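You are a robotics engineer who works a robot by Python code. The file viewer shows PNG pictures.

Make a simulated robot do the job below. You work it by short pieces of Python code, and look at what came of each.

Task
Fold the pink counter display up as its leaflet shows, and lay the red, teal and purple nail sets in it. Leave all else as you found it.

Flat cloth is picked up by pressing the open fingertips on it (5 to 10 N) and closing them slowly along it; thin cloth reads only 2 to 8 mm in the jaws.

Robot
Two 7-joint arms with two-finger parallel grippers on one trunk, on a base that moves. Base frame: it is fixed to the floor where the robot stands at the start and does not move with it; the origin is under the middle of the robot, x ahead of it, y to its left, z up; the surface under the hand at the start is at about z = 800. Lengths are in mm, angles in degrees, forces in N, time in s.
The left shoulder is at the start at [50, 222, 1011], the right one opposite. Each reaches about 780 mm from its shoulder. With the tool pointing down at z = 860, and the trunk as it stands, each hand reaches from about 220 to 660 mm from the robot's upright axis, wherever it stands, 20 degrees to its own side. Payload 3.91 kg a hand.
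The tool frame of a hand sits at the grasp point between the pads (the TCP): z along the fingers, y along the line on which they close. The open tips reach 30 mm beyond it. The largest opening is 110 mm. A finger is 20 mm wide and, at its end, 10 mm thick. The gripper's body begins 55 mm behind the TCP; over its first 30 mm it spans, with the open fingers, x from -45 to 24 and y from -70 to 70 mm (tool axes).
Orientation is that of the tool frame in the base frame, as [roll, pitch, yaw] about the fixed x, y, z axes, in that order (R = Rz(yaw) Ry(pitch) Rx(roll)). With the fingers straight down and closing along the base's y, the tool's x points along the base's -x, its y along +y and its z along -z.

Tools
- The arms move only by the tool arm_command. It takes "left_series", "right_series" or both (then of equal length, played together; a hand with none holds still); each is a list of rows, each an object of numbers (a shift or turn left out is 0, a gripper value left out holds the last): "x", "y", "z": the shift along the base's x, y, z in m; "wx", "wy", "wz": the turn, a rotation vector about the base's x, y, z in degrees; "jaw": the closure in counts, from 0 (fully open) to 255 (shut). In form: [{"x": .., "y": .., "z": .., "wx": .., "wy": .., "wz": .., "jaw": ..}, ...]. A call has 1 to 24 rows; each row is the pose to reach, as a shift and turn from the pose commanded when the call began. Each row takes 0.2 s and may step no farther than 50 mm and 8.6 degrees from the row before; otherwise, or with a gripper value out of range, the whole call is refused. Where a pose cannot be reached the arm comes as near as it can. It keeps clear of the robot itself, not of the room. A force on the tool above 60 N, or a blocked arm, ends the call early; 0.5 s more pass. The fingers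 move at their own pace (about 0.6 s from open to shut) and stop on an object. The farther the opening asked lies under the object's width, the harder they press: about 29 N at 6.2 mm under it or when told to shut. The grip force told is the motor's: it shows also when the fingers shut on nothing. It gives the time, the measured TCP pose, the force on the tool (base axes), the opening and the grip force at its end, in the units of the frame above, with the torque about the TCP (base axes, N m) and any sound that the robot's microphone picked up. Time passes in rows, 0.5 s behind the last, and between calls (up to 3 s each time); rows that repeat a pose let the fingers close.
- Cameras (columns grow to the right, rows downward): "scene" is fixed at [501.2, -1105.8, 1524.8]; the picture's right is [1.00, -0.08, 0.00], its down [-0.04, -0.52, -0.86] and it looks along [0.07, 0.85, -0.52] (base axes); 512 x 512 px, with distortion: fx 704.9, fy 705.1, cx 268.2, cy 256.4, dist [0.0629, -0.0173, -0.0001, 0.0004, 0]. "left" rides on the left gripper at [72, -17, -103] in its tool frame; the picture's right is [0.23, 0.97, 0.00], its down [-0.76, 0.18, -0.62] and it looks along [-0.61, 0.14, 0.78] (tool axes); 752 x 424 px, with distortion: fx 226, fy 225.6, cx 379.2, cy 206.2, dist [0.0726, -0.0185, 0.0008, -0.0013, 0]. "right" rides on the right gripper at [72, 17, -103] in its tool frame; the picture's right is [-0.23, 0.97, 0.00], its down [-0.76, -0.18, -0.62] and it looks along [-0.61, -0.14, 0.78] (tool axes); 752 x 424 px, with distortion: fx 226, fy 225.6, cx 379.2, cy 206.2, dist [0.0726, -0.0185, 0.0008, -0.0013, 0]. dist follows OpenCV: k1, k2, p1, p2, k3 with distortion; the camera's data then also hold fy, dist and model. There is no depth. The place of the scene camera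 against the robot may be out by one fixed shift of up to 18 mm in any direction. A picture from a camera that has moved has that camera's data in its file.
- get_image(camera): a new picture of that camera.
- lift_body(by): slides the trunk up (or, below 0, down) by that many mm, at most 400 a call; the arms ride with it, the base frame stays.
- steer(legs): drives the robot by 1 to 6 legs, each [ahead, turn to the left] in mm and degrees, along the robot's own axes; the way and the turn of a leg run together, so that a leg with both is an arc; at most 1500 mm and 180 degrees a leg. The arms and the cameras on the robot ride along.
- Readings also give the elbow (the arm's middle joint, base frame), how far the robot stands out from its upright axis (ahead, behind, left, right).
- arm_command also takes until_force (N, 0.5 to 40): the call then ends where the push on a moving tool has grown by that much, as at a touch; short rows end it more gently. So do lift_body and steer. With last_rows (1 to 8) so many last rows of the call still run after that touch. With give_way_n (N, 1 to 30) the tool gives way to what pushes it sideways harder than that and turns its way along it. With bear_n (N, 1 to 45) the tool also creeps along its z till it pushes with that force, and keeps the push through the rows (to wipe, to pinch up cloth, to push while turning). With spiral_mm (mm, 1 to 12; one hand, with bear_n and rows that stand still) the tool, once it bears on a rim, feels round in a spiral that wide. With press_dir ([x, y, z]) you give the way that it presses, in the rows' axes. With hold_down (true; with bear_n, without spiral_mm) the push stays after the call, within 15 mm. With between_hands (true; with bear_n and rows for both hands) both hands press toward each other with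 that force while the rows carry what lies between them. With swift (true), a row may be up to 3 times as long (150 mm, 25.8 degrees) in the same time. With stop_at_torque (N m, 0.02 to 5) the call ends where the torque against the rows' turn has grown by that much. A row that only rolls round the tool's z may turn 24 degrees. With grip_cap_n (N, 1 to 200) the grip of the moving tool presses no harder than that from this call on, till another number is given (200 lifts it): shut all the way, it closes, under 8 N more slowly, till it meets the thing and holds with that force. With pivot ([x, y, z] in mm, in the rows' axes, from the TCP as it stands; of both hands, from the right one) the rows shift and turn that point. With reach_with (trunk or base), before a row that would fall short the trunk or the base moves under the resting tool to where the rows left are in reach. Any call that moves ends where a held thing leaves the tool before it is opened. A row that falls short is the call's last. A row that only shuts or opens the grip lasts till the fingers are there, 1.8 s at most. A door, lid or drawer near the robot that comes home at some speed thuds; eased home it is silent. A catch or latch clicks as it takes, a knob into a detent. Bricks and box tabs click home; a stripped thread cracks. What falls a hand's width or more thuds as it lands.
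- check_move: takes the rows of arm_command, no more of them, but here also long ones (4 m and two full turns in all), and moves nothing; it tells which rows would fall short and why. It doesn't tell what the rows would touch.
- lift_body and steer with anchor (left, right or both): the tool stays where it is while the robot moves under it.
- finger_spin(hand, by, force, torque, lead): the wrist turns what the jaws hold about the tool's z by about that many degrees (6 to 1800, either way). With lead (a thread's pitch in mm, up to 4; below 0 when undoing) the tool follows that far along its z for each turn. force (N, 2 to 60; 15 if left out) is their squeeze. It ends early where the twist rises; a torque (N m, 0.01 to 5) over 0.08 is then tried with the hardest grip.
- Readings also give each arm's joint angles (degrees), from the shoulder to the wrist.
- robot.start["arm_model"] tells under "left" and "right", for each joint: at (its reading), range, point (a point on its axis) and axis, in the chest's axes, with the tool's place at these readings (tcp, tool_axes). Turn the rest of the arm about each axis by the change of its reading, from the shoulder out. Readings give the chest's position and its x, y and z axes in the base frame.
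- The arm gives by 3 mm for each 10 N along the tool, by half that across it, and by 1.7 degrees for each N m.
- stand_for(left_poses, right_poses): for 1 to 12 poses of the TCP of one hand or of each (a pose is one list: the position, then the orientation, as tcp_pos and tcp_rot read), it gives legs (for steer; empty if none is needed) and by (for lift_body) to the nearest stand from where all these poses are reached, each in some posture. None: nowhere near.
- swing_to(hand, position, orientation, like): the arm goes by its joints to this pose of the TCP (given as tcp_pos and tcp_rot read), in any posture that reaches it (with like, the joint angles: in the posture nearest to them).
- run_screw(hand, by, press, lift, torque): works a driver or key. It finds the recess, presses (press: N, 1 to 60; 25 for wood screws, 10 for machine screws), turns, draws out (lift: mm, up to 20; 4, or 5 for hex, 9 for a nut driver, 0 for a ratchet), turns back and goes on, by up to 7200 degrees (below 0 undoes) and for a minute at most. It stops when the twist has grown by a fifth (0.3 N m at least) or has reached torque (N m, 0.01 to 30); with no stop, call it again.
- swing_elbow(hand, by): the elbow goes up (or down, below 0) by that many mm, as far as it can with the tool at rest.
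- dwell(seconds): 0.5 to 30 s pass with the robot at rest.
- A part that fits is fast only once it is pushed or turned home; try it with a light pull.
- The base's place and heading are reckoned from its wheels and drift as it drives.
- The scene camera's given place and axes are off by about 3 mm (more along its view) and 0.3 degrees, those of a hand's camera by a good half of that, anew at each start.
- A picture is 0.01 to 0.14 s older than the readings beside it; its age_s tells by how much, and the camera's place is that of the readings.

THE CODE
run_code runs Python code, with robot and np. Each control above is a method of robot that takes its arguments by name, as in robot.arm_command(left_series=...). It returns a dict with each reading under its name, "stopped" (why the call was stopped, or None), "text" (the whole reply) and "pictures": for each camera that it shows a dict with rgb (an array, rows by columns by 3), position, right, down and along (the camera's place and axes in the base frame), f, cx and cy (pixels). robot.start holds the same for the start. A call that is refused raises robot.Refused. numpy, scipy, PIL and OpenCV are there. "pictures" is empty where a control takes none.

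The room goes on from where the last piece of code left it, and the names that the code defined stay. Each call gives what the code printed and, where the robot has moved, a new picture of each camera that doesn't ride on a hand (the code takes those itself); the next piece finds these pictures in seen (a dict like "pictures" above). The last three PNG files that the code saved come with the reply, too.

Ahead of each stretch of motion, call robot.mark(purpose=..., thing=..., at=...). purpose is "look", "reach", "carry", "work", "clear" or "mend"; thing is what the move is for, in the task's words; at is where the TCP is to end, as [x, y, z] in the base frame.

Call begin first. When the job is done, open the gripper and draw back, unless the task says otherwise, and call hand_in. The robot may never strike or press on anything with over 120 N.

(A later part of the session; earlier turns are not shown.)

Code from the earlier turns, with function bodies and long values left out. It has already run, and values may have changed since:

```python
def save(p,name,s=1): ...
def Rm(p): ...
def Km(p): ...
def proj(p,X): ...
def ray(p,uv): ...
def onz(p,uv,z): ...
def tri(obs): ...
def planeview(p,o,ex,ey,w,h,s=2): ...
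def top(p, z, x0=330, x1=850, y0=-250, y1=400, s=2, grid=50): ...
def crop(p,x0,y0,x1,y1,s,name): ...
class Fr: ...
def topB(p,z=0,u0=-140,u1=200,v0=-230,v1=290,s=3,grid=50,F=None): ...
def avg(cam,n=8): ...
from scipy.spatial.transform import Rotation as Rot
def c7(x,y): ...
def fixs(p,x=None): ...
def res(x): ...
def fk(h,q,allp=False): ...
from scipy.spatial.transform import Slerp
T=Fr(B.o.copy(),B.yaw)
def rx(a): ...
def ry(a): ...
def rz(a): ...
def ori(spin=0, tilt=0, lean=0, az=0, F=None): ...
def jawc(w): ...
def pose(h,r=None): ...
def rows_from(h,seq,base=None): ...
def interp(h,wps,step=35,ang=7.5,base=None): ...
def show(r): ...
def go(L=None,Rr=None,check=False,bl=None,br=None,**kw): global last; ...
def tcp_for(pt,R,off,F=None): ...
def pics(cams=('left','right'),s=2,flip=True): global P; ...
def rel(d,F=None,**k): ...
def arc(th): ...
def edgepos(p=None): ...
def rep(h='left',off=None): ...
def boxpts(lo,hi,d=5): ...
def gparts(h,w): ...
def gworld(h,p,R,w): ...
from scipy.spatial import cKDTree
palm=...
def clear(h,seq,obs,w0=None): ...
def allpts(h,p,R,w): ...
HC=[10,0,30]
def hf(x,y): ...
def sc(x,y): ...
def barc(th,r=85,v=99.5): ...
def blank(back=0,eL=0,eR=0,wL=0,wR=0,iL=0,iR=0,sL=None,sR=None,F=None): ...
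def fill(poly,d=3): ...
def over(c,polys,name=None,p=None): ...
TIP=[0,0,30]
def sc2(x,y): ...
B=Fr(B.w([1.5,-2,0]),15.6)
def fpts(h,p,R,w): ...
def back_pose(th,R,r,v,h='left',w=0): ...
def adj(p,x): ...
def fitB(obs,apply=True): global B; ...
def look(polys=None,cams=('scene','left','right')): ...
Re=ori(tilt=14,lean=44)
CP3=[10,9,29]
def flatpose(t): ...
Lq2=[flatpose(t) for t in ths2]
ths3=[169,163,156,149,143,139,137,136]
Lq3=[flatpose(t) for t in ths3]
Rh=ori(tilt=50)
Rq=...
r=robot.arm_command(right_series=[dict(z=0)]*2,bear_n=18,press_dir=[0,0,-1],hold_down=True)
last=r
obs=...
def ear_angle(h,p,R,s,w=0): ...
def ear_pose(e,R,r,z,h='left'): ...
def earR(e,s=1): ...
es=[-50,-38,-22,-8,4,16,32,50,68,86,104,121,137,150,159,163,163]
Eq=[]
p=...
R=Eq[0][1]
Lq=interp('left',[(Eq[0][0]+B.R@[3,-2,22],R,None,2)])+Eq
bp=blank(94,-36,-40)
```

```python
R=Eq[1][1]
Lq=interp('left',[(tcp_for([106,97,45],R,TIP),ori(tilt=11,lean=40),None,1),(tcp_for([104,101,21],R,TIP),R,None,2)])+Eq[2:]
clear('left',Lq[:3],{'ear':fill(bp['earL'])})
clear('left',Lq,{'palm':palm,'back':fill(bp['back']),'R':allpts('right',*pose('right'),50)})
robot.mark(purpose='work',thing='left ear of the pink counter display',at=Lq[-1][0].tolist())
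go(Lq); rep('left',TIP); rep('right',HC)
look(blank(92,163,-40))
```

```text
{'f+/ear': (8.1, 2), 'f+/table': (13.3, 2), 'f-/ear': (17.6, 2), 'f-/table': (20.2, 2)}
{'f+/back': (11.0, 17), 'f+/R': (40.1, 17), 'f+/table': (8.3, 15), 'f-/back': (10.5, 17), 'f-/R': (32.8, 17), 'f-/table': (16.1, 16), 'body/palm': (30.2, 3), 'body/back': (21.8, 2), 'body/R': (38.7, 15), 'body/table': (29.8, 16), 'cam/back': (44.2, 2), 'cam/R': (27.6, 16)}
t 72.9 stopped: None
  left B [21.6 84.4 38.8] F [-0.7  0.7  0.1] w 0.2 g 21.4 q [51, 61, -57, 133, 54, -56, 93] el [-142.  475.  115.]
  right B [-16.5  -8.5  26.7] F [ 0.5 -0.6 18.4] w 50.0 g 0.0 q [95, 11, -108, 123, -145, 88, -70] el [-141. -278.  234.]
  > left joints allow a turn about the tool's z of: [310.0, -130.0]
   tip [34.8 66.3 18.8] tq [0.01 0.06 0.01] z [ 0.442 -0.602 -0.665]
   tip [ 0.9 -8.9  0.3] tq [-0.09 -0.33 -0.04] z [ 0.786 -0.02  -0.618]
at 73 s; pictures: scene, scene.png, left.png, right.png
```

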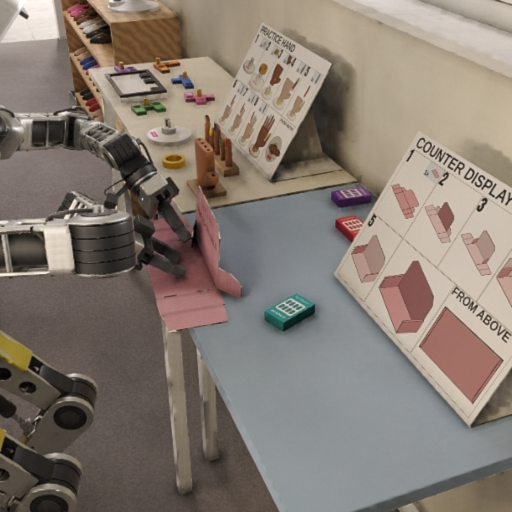

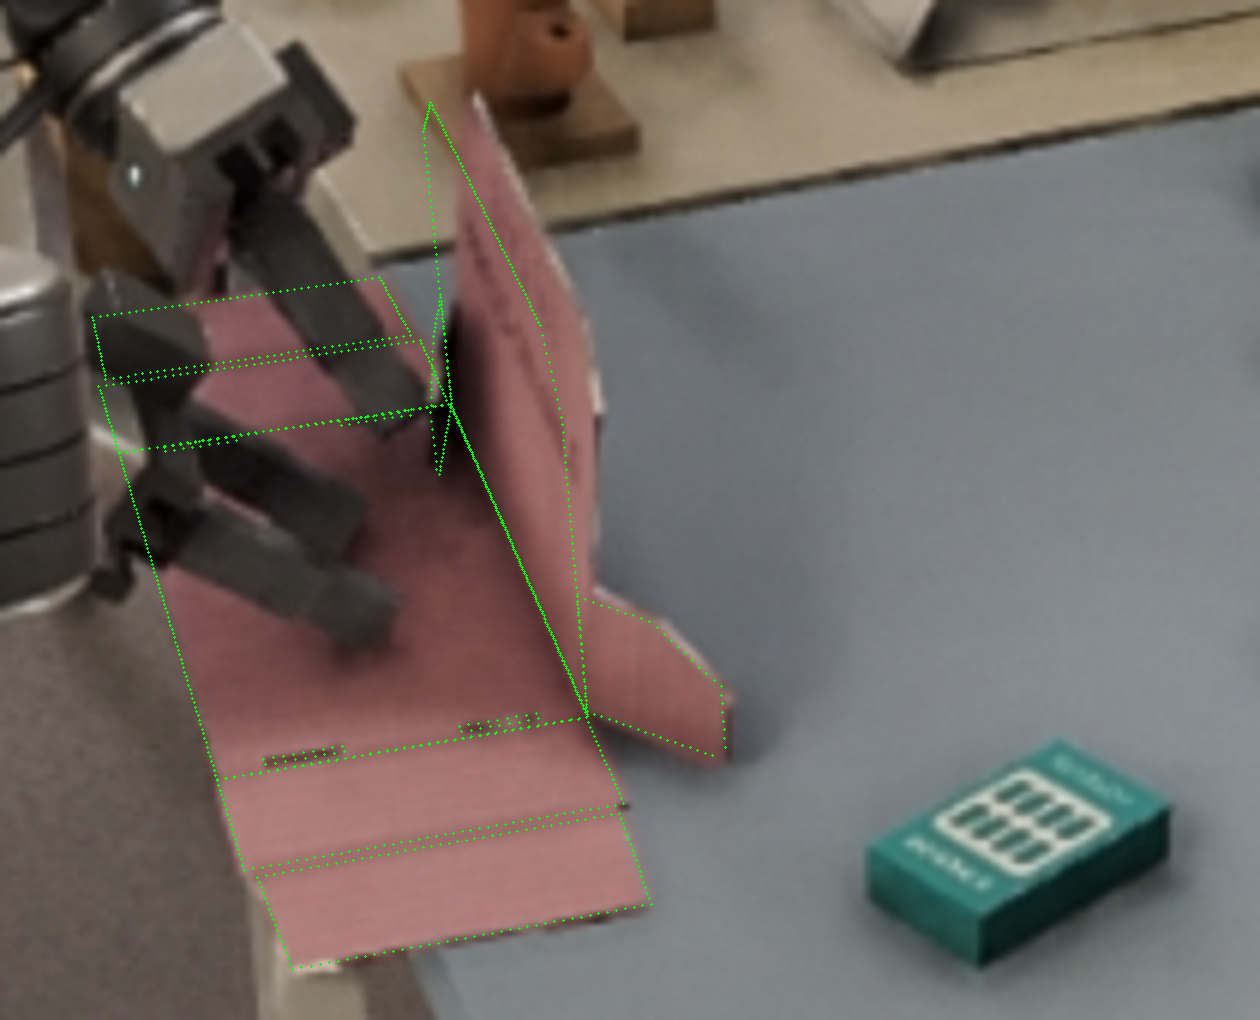

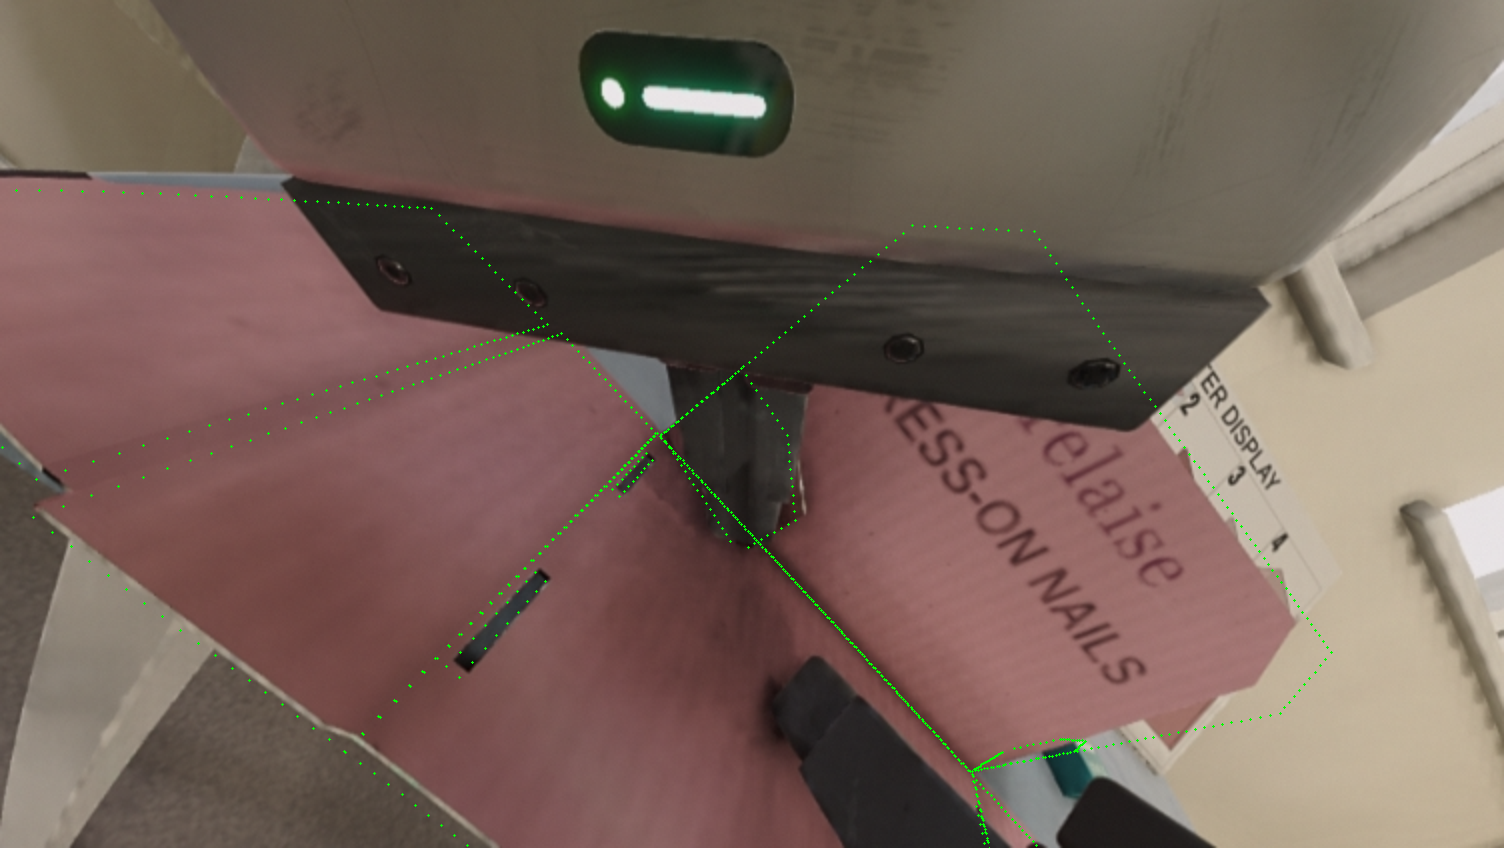

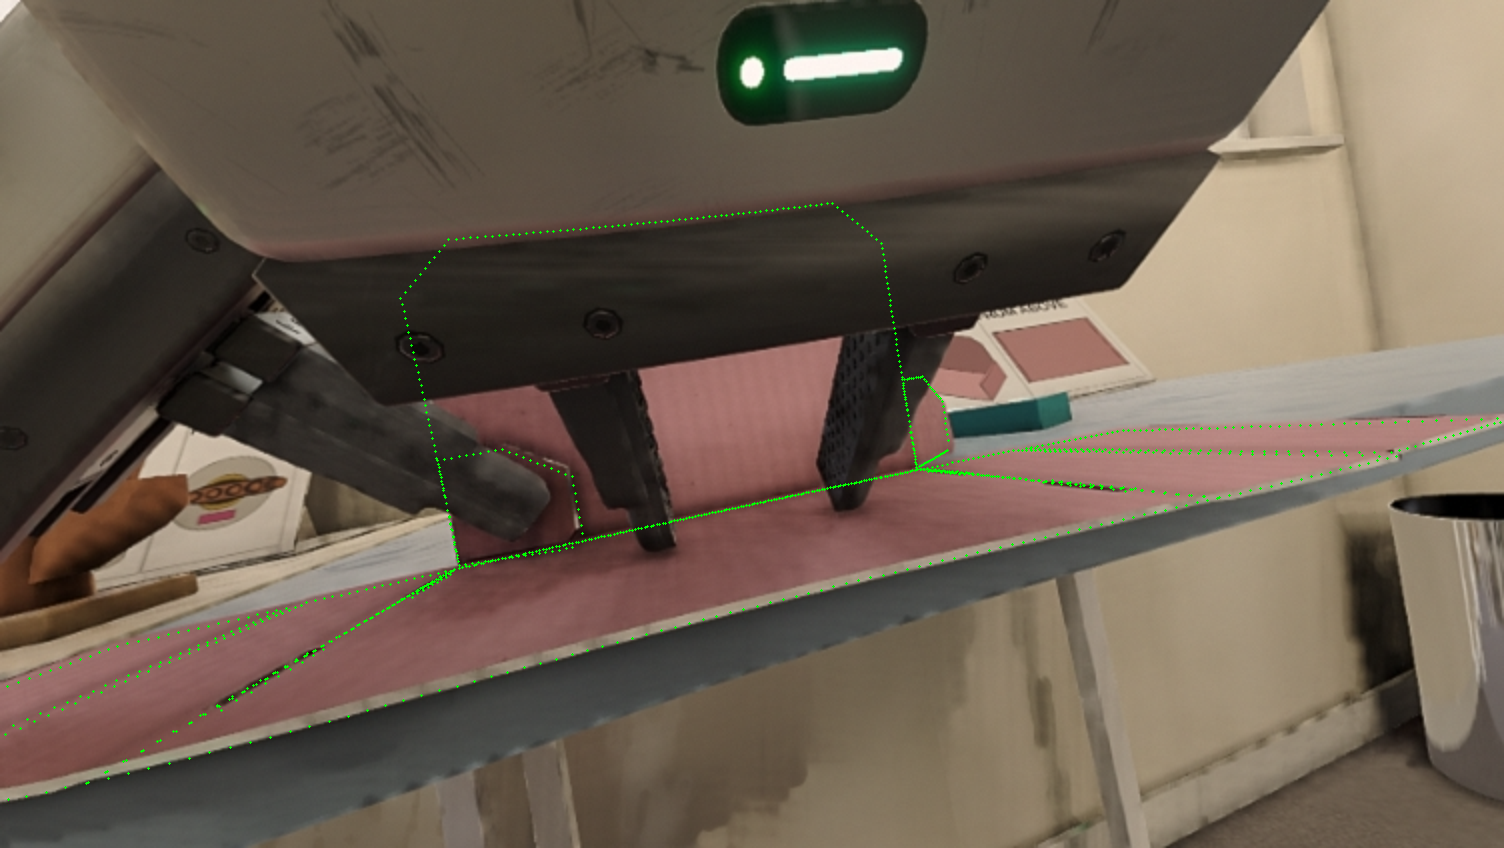

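```python
Lq=[]
for e in [168,170,170,158,140,120,100,82,68,60]:
    R=ori(tilt=np.interp(e,[60,160],[28,26]),lean=np.interp(e,[60,160],[34,42])); p,c=ear_pose(e,R,np.interp(e,[60,160],[44,39]),19); Lq.append((p,R,None))
robot.mark(purpose='work',thing='left ear of the pink counter display',at=Lq[-1][0].tolist())
go(Lq); rep('left',TIP)
look(blank(88,88,-38))
```

```text
t 75.3 stopped: None
  left B [ 14.7 147.4  39.9] F [-0.8  0.3  0.3] w 0.2 g 21.9 q [51, 73, -55, 137, 60, -58, 86] el [-174.  508.  155.]
  right B [-16.3  -8.4  26.7] F [-0.6 -0.6 18.3] w 50.0 g 0.0 q [95, 11, -108, 123, -145, 88, -70] el [-141. -278.  234.]
  > left joints allow a turn about the tool's z of: [260.0, -90.0]
   tip [ 28.7 132.6  17.8] tq [-0.01  0.02 -0.01] z [ 0.466 -0.492 -0.735]
at 75 s; pictures: scene, scene.png, left.png, right.png
```

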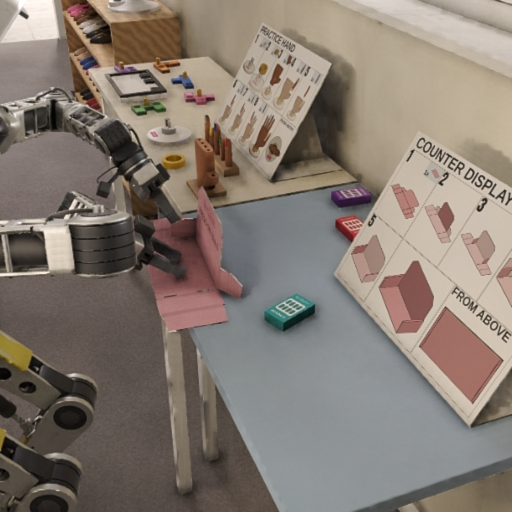

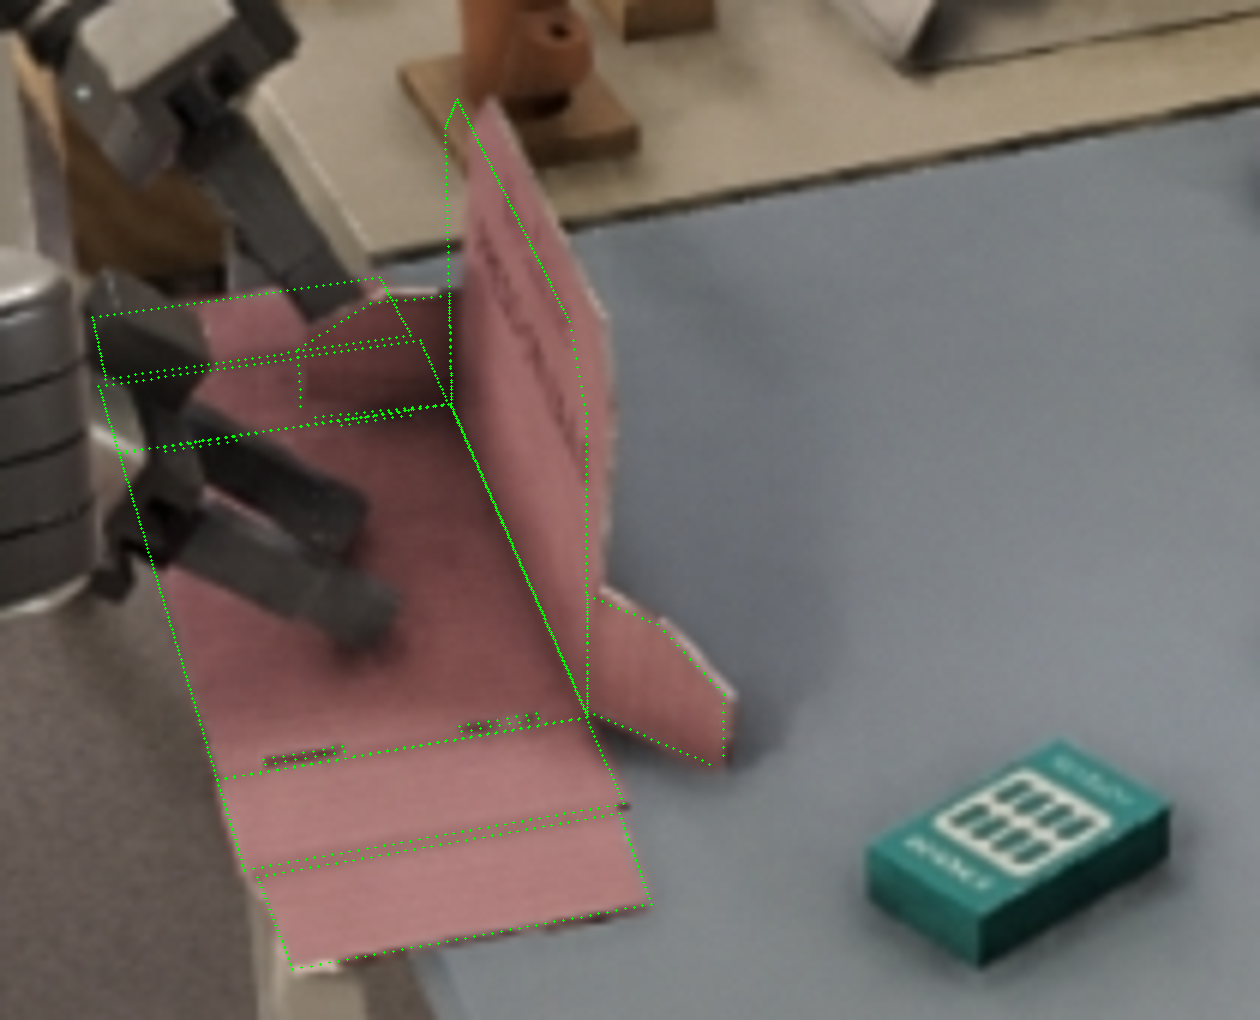

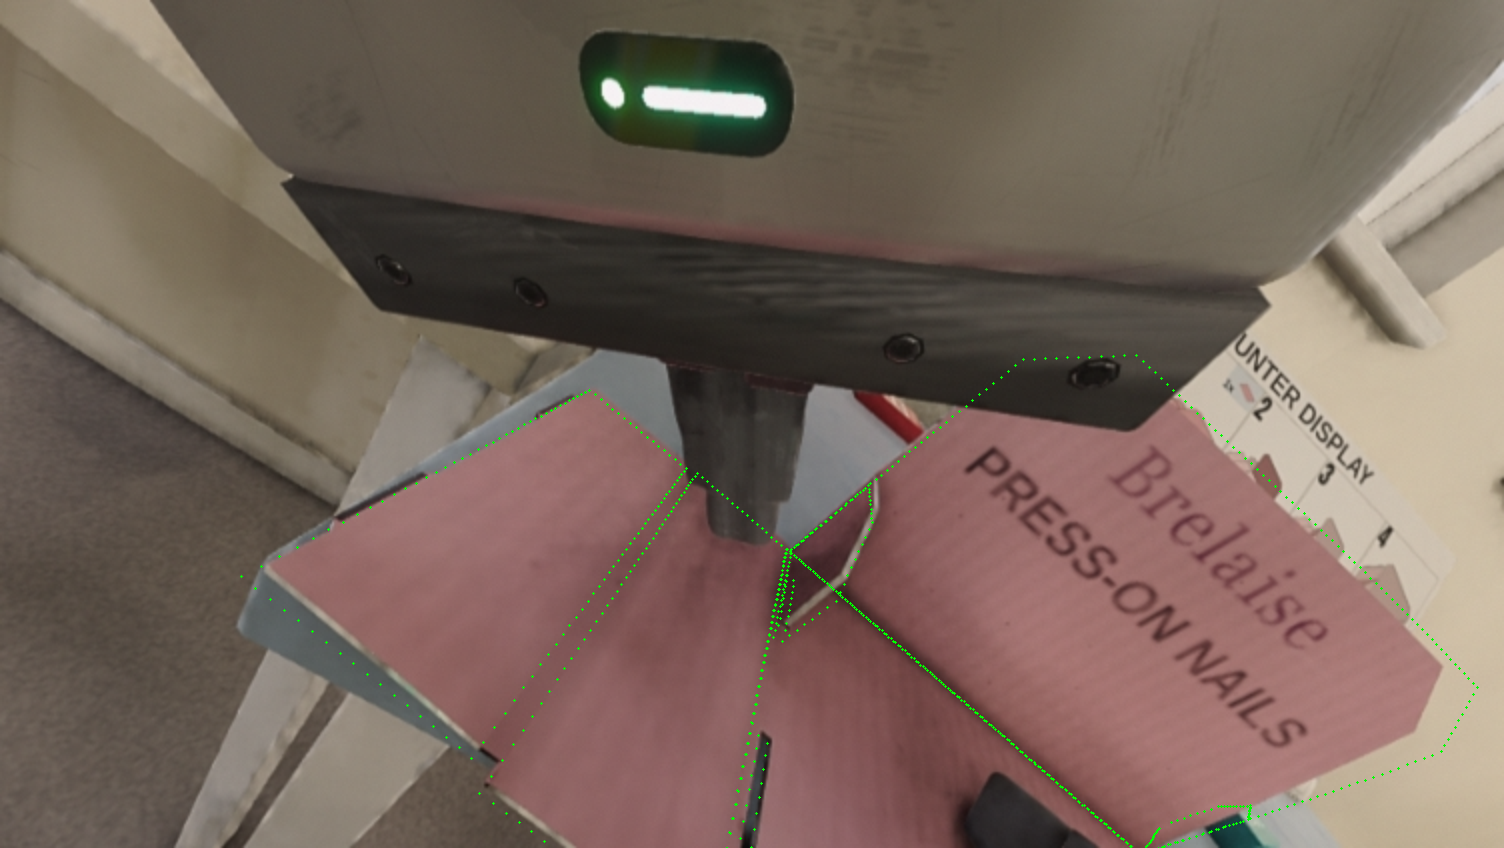

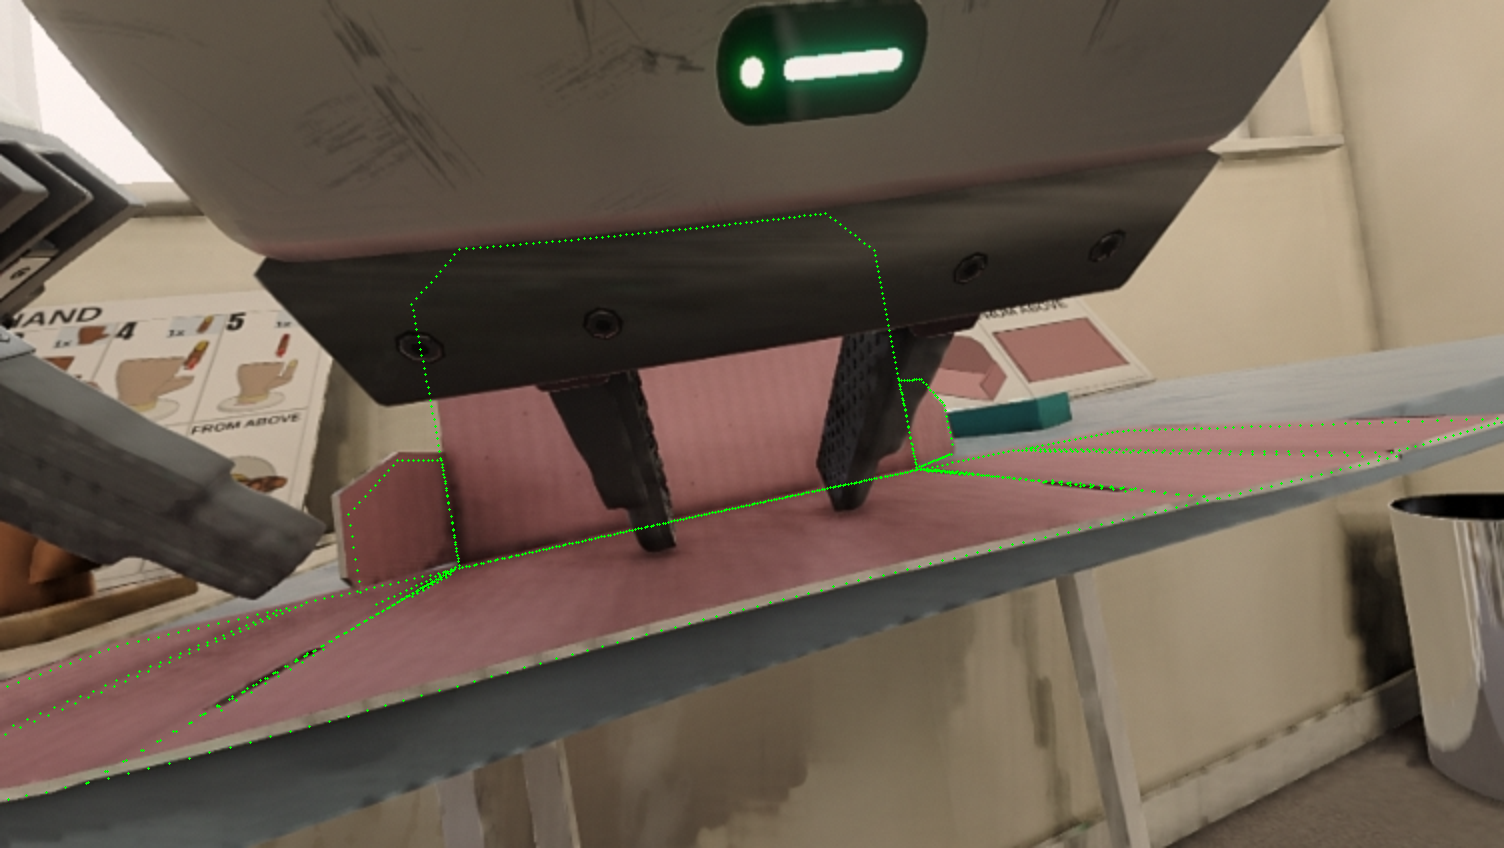

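```python
B=Fr(B.w([1.0,0.5,0]),B.yaw-0.4)
from scipy.interpolate import PchipInterpolator
def spline(h,wps,off,base=None):
    # wps: (row, point in B, R, jaw); smooth through them
    p,R=base or pose(h); off=np.array(off,float)
    ts=[0]+[w[0] for w in wps]; X=[B.l(p+R@off)]+[np.array(w[1],float) for w in wps]
    f=PchipInterpolator(ts,X); sl=Slerp(ts,Rot.from_matrix([R]+[w[2] for w in wps])); seq=[]
    for i in range(1,ts[-1]+1):
        w=[w for w in wps if w[0]>=i][0]; Ri=sl(i).as_matrix()
        seq.append((B.w(f(i))-Ri@off,Ri,w[3]))
    return seq
def mutual(Lq,Rq):
    n=max(len(Lq),len(Rq)); wl=last['left_grip_width']; wr=last['right_grip_width']; out=[]
    for i in range(n):
        a=Lq[min(i,len(Lq)-1)]; b=Rq[min(i,len(Rq)-1)]
        wl=a[2] if a[2] is not None else wl; wr=b[2] if b[2] is not None else wr
        out.append(round(cKDTree(allpts('left',a[0],a[1],wl)).query(allpts('right',b[0],b[1],wr))[0].min()))
    print('mutual',out)
def steps(h,seq,base=None):
    p,R=base or pose(h); o=[]
    for q in seq: o.append((round(np.linalg.norm(q[0]-p)),round(np.degrees(Rot.from_matrix(q[1]@R.T).magnitude()),1))); p,R=q[:2]
    print('max step',max(a for a,b in o),max(b for a,b in o),'rows',len(o))
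def heldbase(h,f=17):
    p,R=pose(h); return (p+[0,0,-0.25*f],B.R@ry(0.09*f)@B.R.T@R)
teal=T.w(boxpts([-38,-24,0],[38,24,20])@rz(22).T+[32,-286,0])
br=heldbase('right')
Rr0=earR(-38,-1)
Rq=spline('right',[(1,[5,-9,12],ori(tilt=50),None),(4,[0,-70,45],ori(tilt=36,lean=-15),0),(7,[35,-135,68],ori(tilt=21,lean=-30),0),(9,[85,-128,68],ori(tilt=10,lean=-36),0),(10,[104,-108,56],Rr0,0),(12,[106,-99,22],Rr0,0)],TIP,br)
RhL=ori(tilt=50,az=-10)
Lq=spline('left',[(3,[-5,135,30],ori(tilt=32,lean=28),None),(6,[-22,95,38],ori(tilt=42,lean=13,az=-4),None),(9,[-12,35,20],RhL,70),(12,[-4,24,1],RhL,70)],HC)
bp=blank(85,82,-36); ob={k:fill(bp[k]) for k in ['back','earL','earR']}
clear('right',Rq,dict(ob,teal=teal)); clear('left',Lq,ob); mutual(Lq,Rq); steps('right',Rq,br); steps('left',Lq)
go(Lq,Rq,check=True,br=br)
```

```text
{'f+/back': (21.9, 8), 'f+/earR': (15.9, 11), 'f+/table': (4.3, 0), 'f-/back': (30.4, 8), 'f-/earR': (8.1, 11), 'f-/table': (4.3, 0), 'body/back': (11.4, 11), 'body/teal': (41.9, 11)}
{'f+/back': (41.8, 11), 'f+/earL': (14.1, 7), 'f+/table': (1.0, 11), 'f-/back': (44.5, 0), 'f-/earL': (17.4, 0), 'f-/table': (1.0, 11)}
mutual [75, 89, 115, 131, 147, 162, 158, 141, 139, 131, 122, 116]
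max step 34 7.1 rows 12
max step 27 5.9 rows 12
left hand would fall short: row 3, 4, 5, 6, 7, 8, 9 (row 3: joint 4 at its end (1 is at the shoulder); short by 3.0 mm and 1.0 degrees; the last pose is in reach with the trunk moved by -150.0 mm; with reach_with the robot looks for a place from which the rows are in reach)
at 75 s; pictures: scene
```

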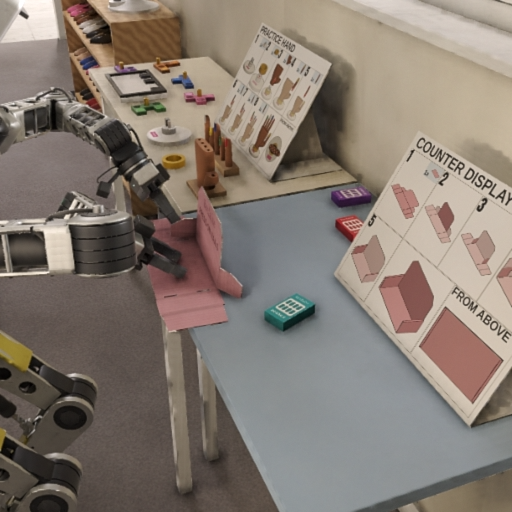

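```python
RhL=ori(tilt=44,az=0)
Lq=spline('left',[(3,[-8,130,24],ori(tilt=22,lean=26),None),(6,[-22,88,30],ori(tilt=24,lean=11),None),(9,[-10,38,18],ori(tilt=38),66),(12,[-2,28,1],RhL,66)],HC)
clear('left',Lq,ob); mutual(Lq,Rq); steps('left',Lq)
r=go(Lq,Rq,check=True,br=br)
if 'every row is in reach' in r['text']:
    robot.mark(purpose='reach',thing='right ear of the pink counter display',at=Rq[-1][0].tolist())
    go(Lq,Rq,br=br); rep('left',HC); rep('right',TIP)
    r=robot.arm_command(left_series=[dict(z=0)]*2,bear_n=18,press_dir=[0,0,-1],hold_down=True); last=r; show(r); rep('left',HC)
    look(blank(85,82,-36))
```

```text
{'f+/earL': (10.3, 6), 'f+/table': (1.0, 11), 'f-/back': (42.5, 0), 'f-/earL': (10.2, 3), 'f-/table': (1.0, 11)}
mutual [72, 85, 111, 125, 136, 149, 150, 139, 138, 125, 115, 108]
max step 22 5.9 rows 12
every row is in reach
t 78.3 stopped: None
  left B [-13.3  27.5  31.4] F [0.8 0.3 1.3] w 65.9 g 0.1 q [88, 24, -97, 129, 45, -105, 114] el [-31. 292. 196.]
  right B [  99.9 -117.    42.8] F [-0.2  0.4 -0.5] w 0.0 g 21.2 q [88, 29, -89, 73, -64, 64, -152] el [-185. -365.  199.]
  > left joints allow a turn about the tool's z of: [320.0, -70.0]
  > right joints allow a turn about the tool's z of: [360.0, -20.0]
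   tip [ 0.2 27.6  2.8] tq [-0.04  0.01  0.  ] z [ 0.691  0.004 -0.723]
   tip [104.1 -99.5  18.8] tq [-0.   -0.02  0.  ] z [ 0.142  0.585 -0.799]
t 79.0 stopped: None
  left B [-14.4  27.1  29.3] F [-1.9  2.5 17.4] w 65.9 g 0.1 q [88, 23, -97, 129, 43, -106, 114] el [-30. 292. 192.]
  right B [  99.1 -117.3   42.5] F [-0.3 -0.5 -0.4] w 0.0 g 21.0 q [88, 29, -89, 73, -64, 64, -152] el [-185. -365.  199.]
  > left_mean force: [-1.23, 1.29, 10.55]
  > right_mean force: [-0.58, 0.21, 0.05]
  > left joints allow a turn about the tool's z of: [320.0, -70.0]
   tip [-0.3 27.1  1. ] tq [ 0.17 -0.2   0.  ] z [ 0.706 -0.    -0.708]
at 79 s; pictures: scene, scene.png, left.png, right.png
```

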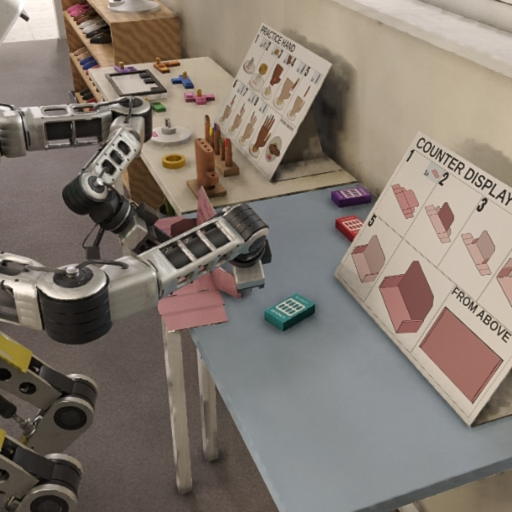

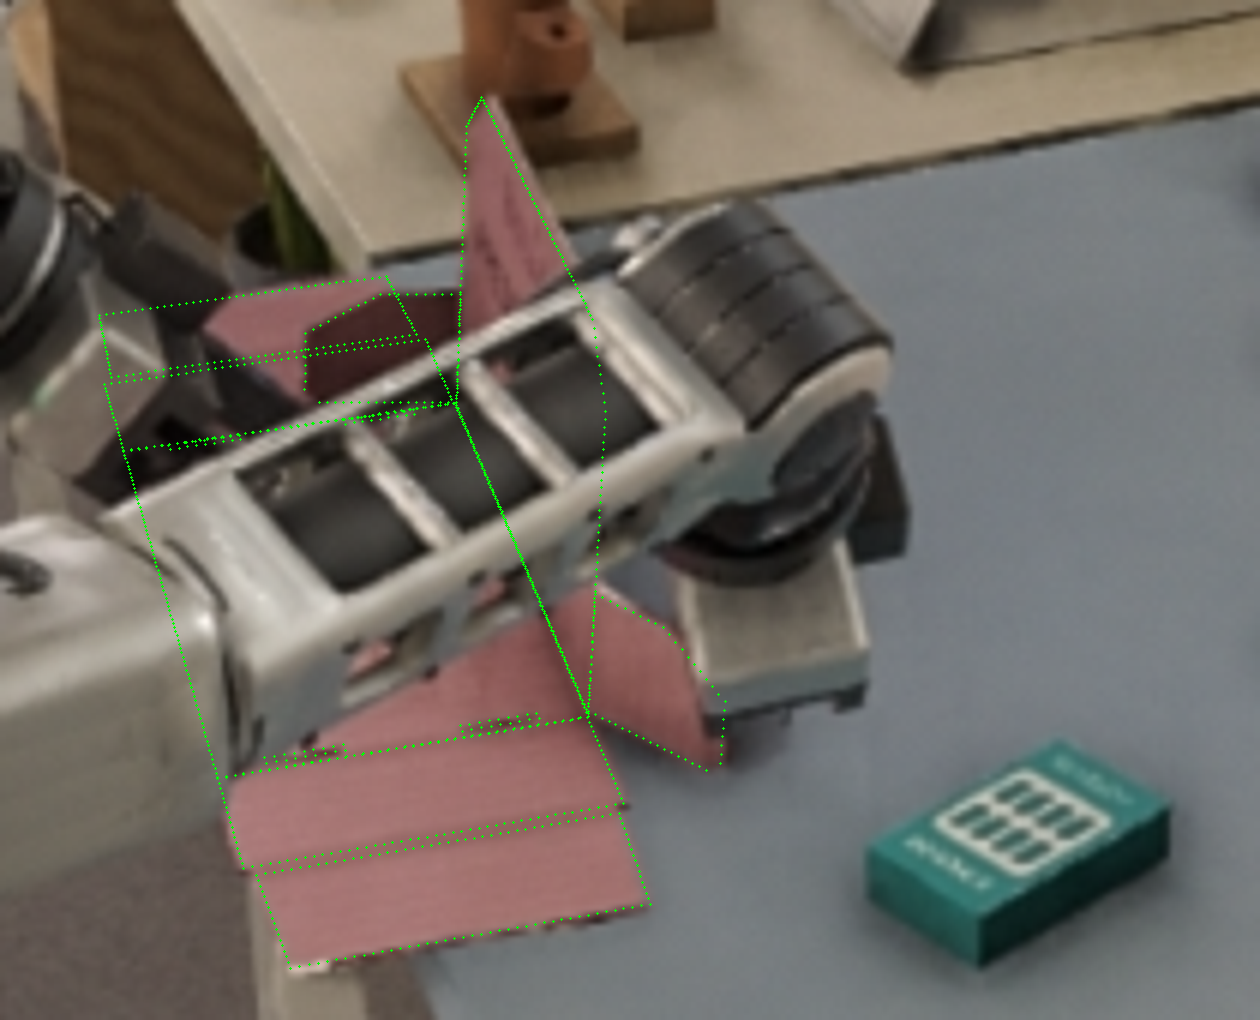

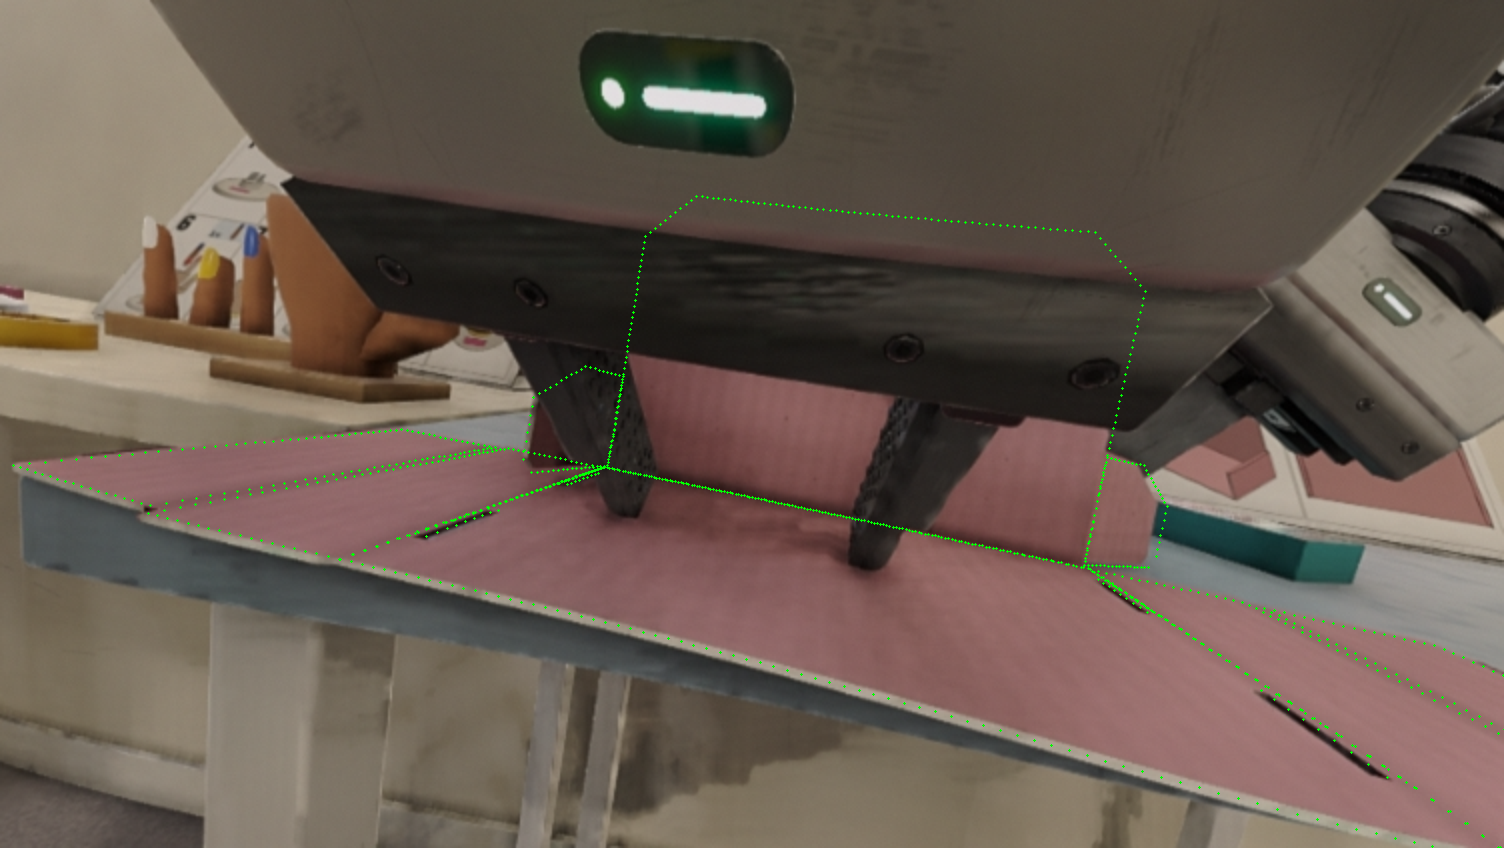

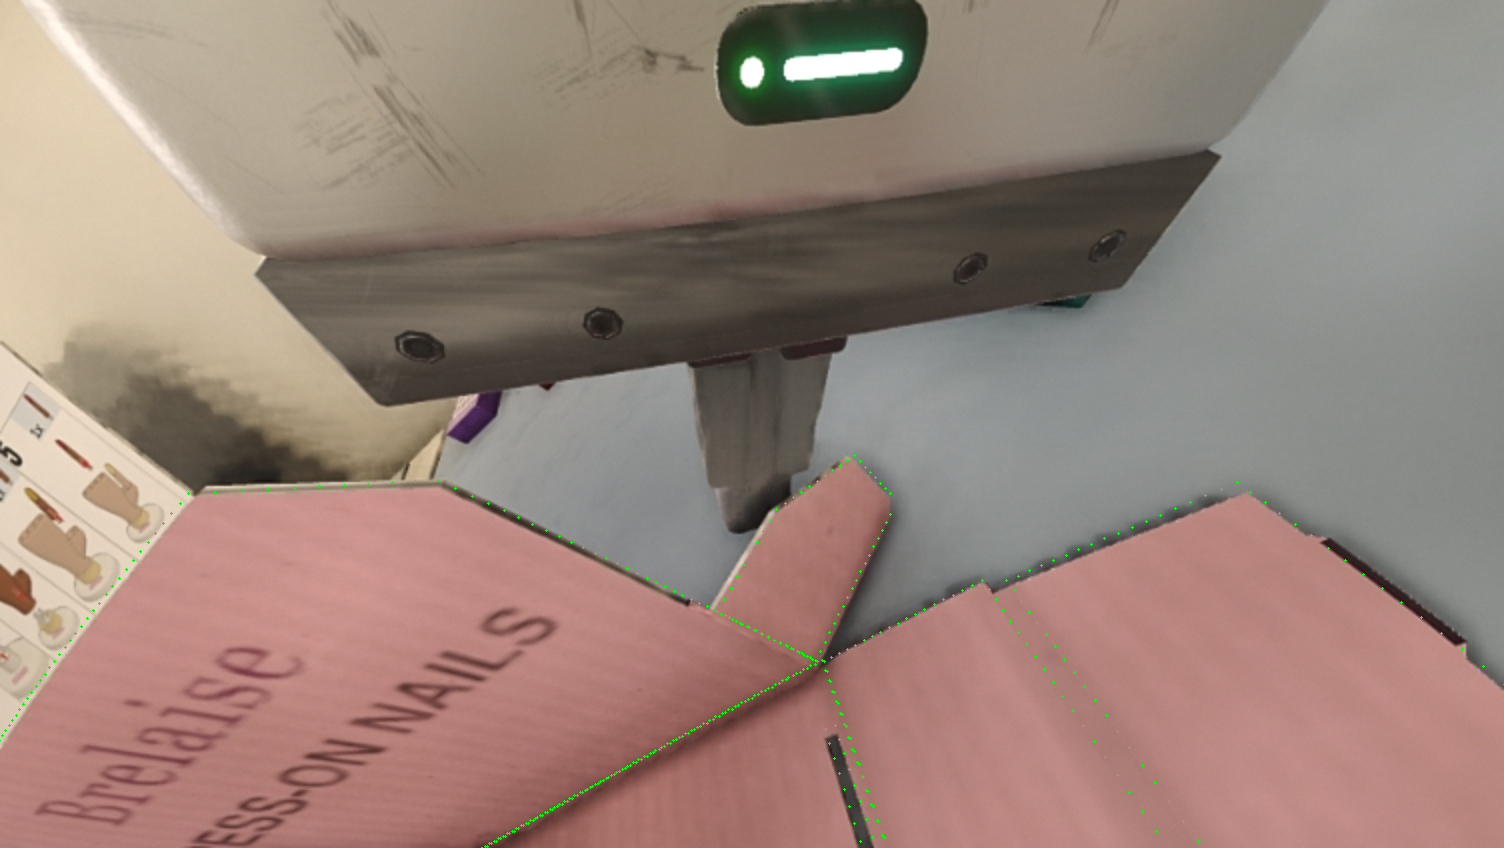

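```python
Rq=[]
for e in [-30,-18,-6,6,18,34,52,70,88,106,123,139,153,163,170,171]:
    R=earR(e,-1); p,c=ear_pose(e,R,np.interp(e,[-50,0,60],[40,36,39]),np.interp(e,[90,160],[20,17]),'right'); Rq.append((p,R,None))
for e in [162,142,120,100,82,68]:
    R=ori(tilt=np.interp(e,[60,160],[20,26]),lean=-np.interp(e,[60,160],[44,42])); p,c=ear_pose(e,R,np.interp(e,[60,160],[44,39]),18,'right'); Rq.append((p,R,None))
steps('right',Rq)
clear('right',Rq,{'teal':teal,'back':fill(blank(90)['back']),'L':allpts('left',*pose('left'),66)})
r=go(None,Rq,check=True)
if 'every row is in reach' in r['text']:
    robot.mark(purpose='work',thing='right ear of the pink counter display',at=Rq[-1][0].tolist())
    go(None,Rq); rep('left',HC); rep('right',TIP)
    look(blank(83,82,82))
```

```text
max step 17 2.5 rows 22
{'f+/back': (7.3, 15), 'f+/L': (40.8, 15), 'f+/table': (14.1, 15), 'f-/back': (7.4, 15), 'f-/table': (6.4, 15), 'body/teal': (38.6, 0), 'body/back': (16.3, 0), 'body/L': (44.5, 14), 'body/table': (27.8, 14), 'cam/L': (44.8, 15)}
every row is in reach
t 84.3 stopped: None
  left B [-14.5  27.   29.2] F [-0.7  3.2 18.8] w 65.9 g 0.1 q [87, 23, -98, 129, 42, -106, 114] el [-28. 286. 196.]
  right B [  14.3 -146.3   39.6] F [-0.2  0.  -0.2] w 0.0 g 20.4 q [84, 54, -90, 107, -73, 42, -141] el [-283. -445.  187.]
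  > right joints allow a turn about the tool's z of: [360.0, -30.0]
   tip [-0.3 27.1  1. ] tq [ 0.14 -0.25 -0.01] z [ 0.71   0.002 -0.705]
   tip [  24.8 -126.9   19.3] tq [-0.01 -0.01  0.  ] z [ 0.352  0.648 -0.675]
at 84 s; pictures: scene, scene.png, left.png, right.png
```

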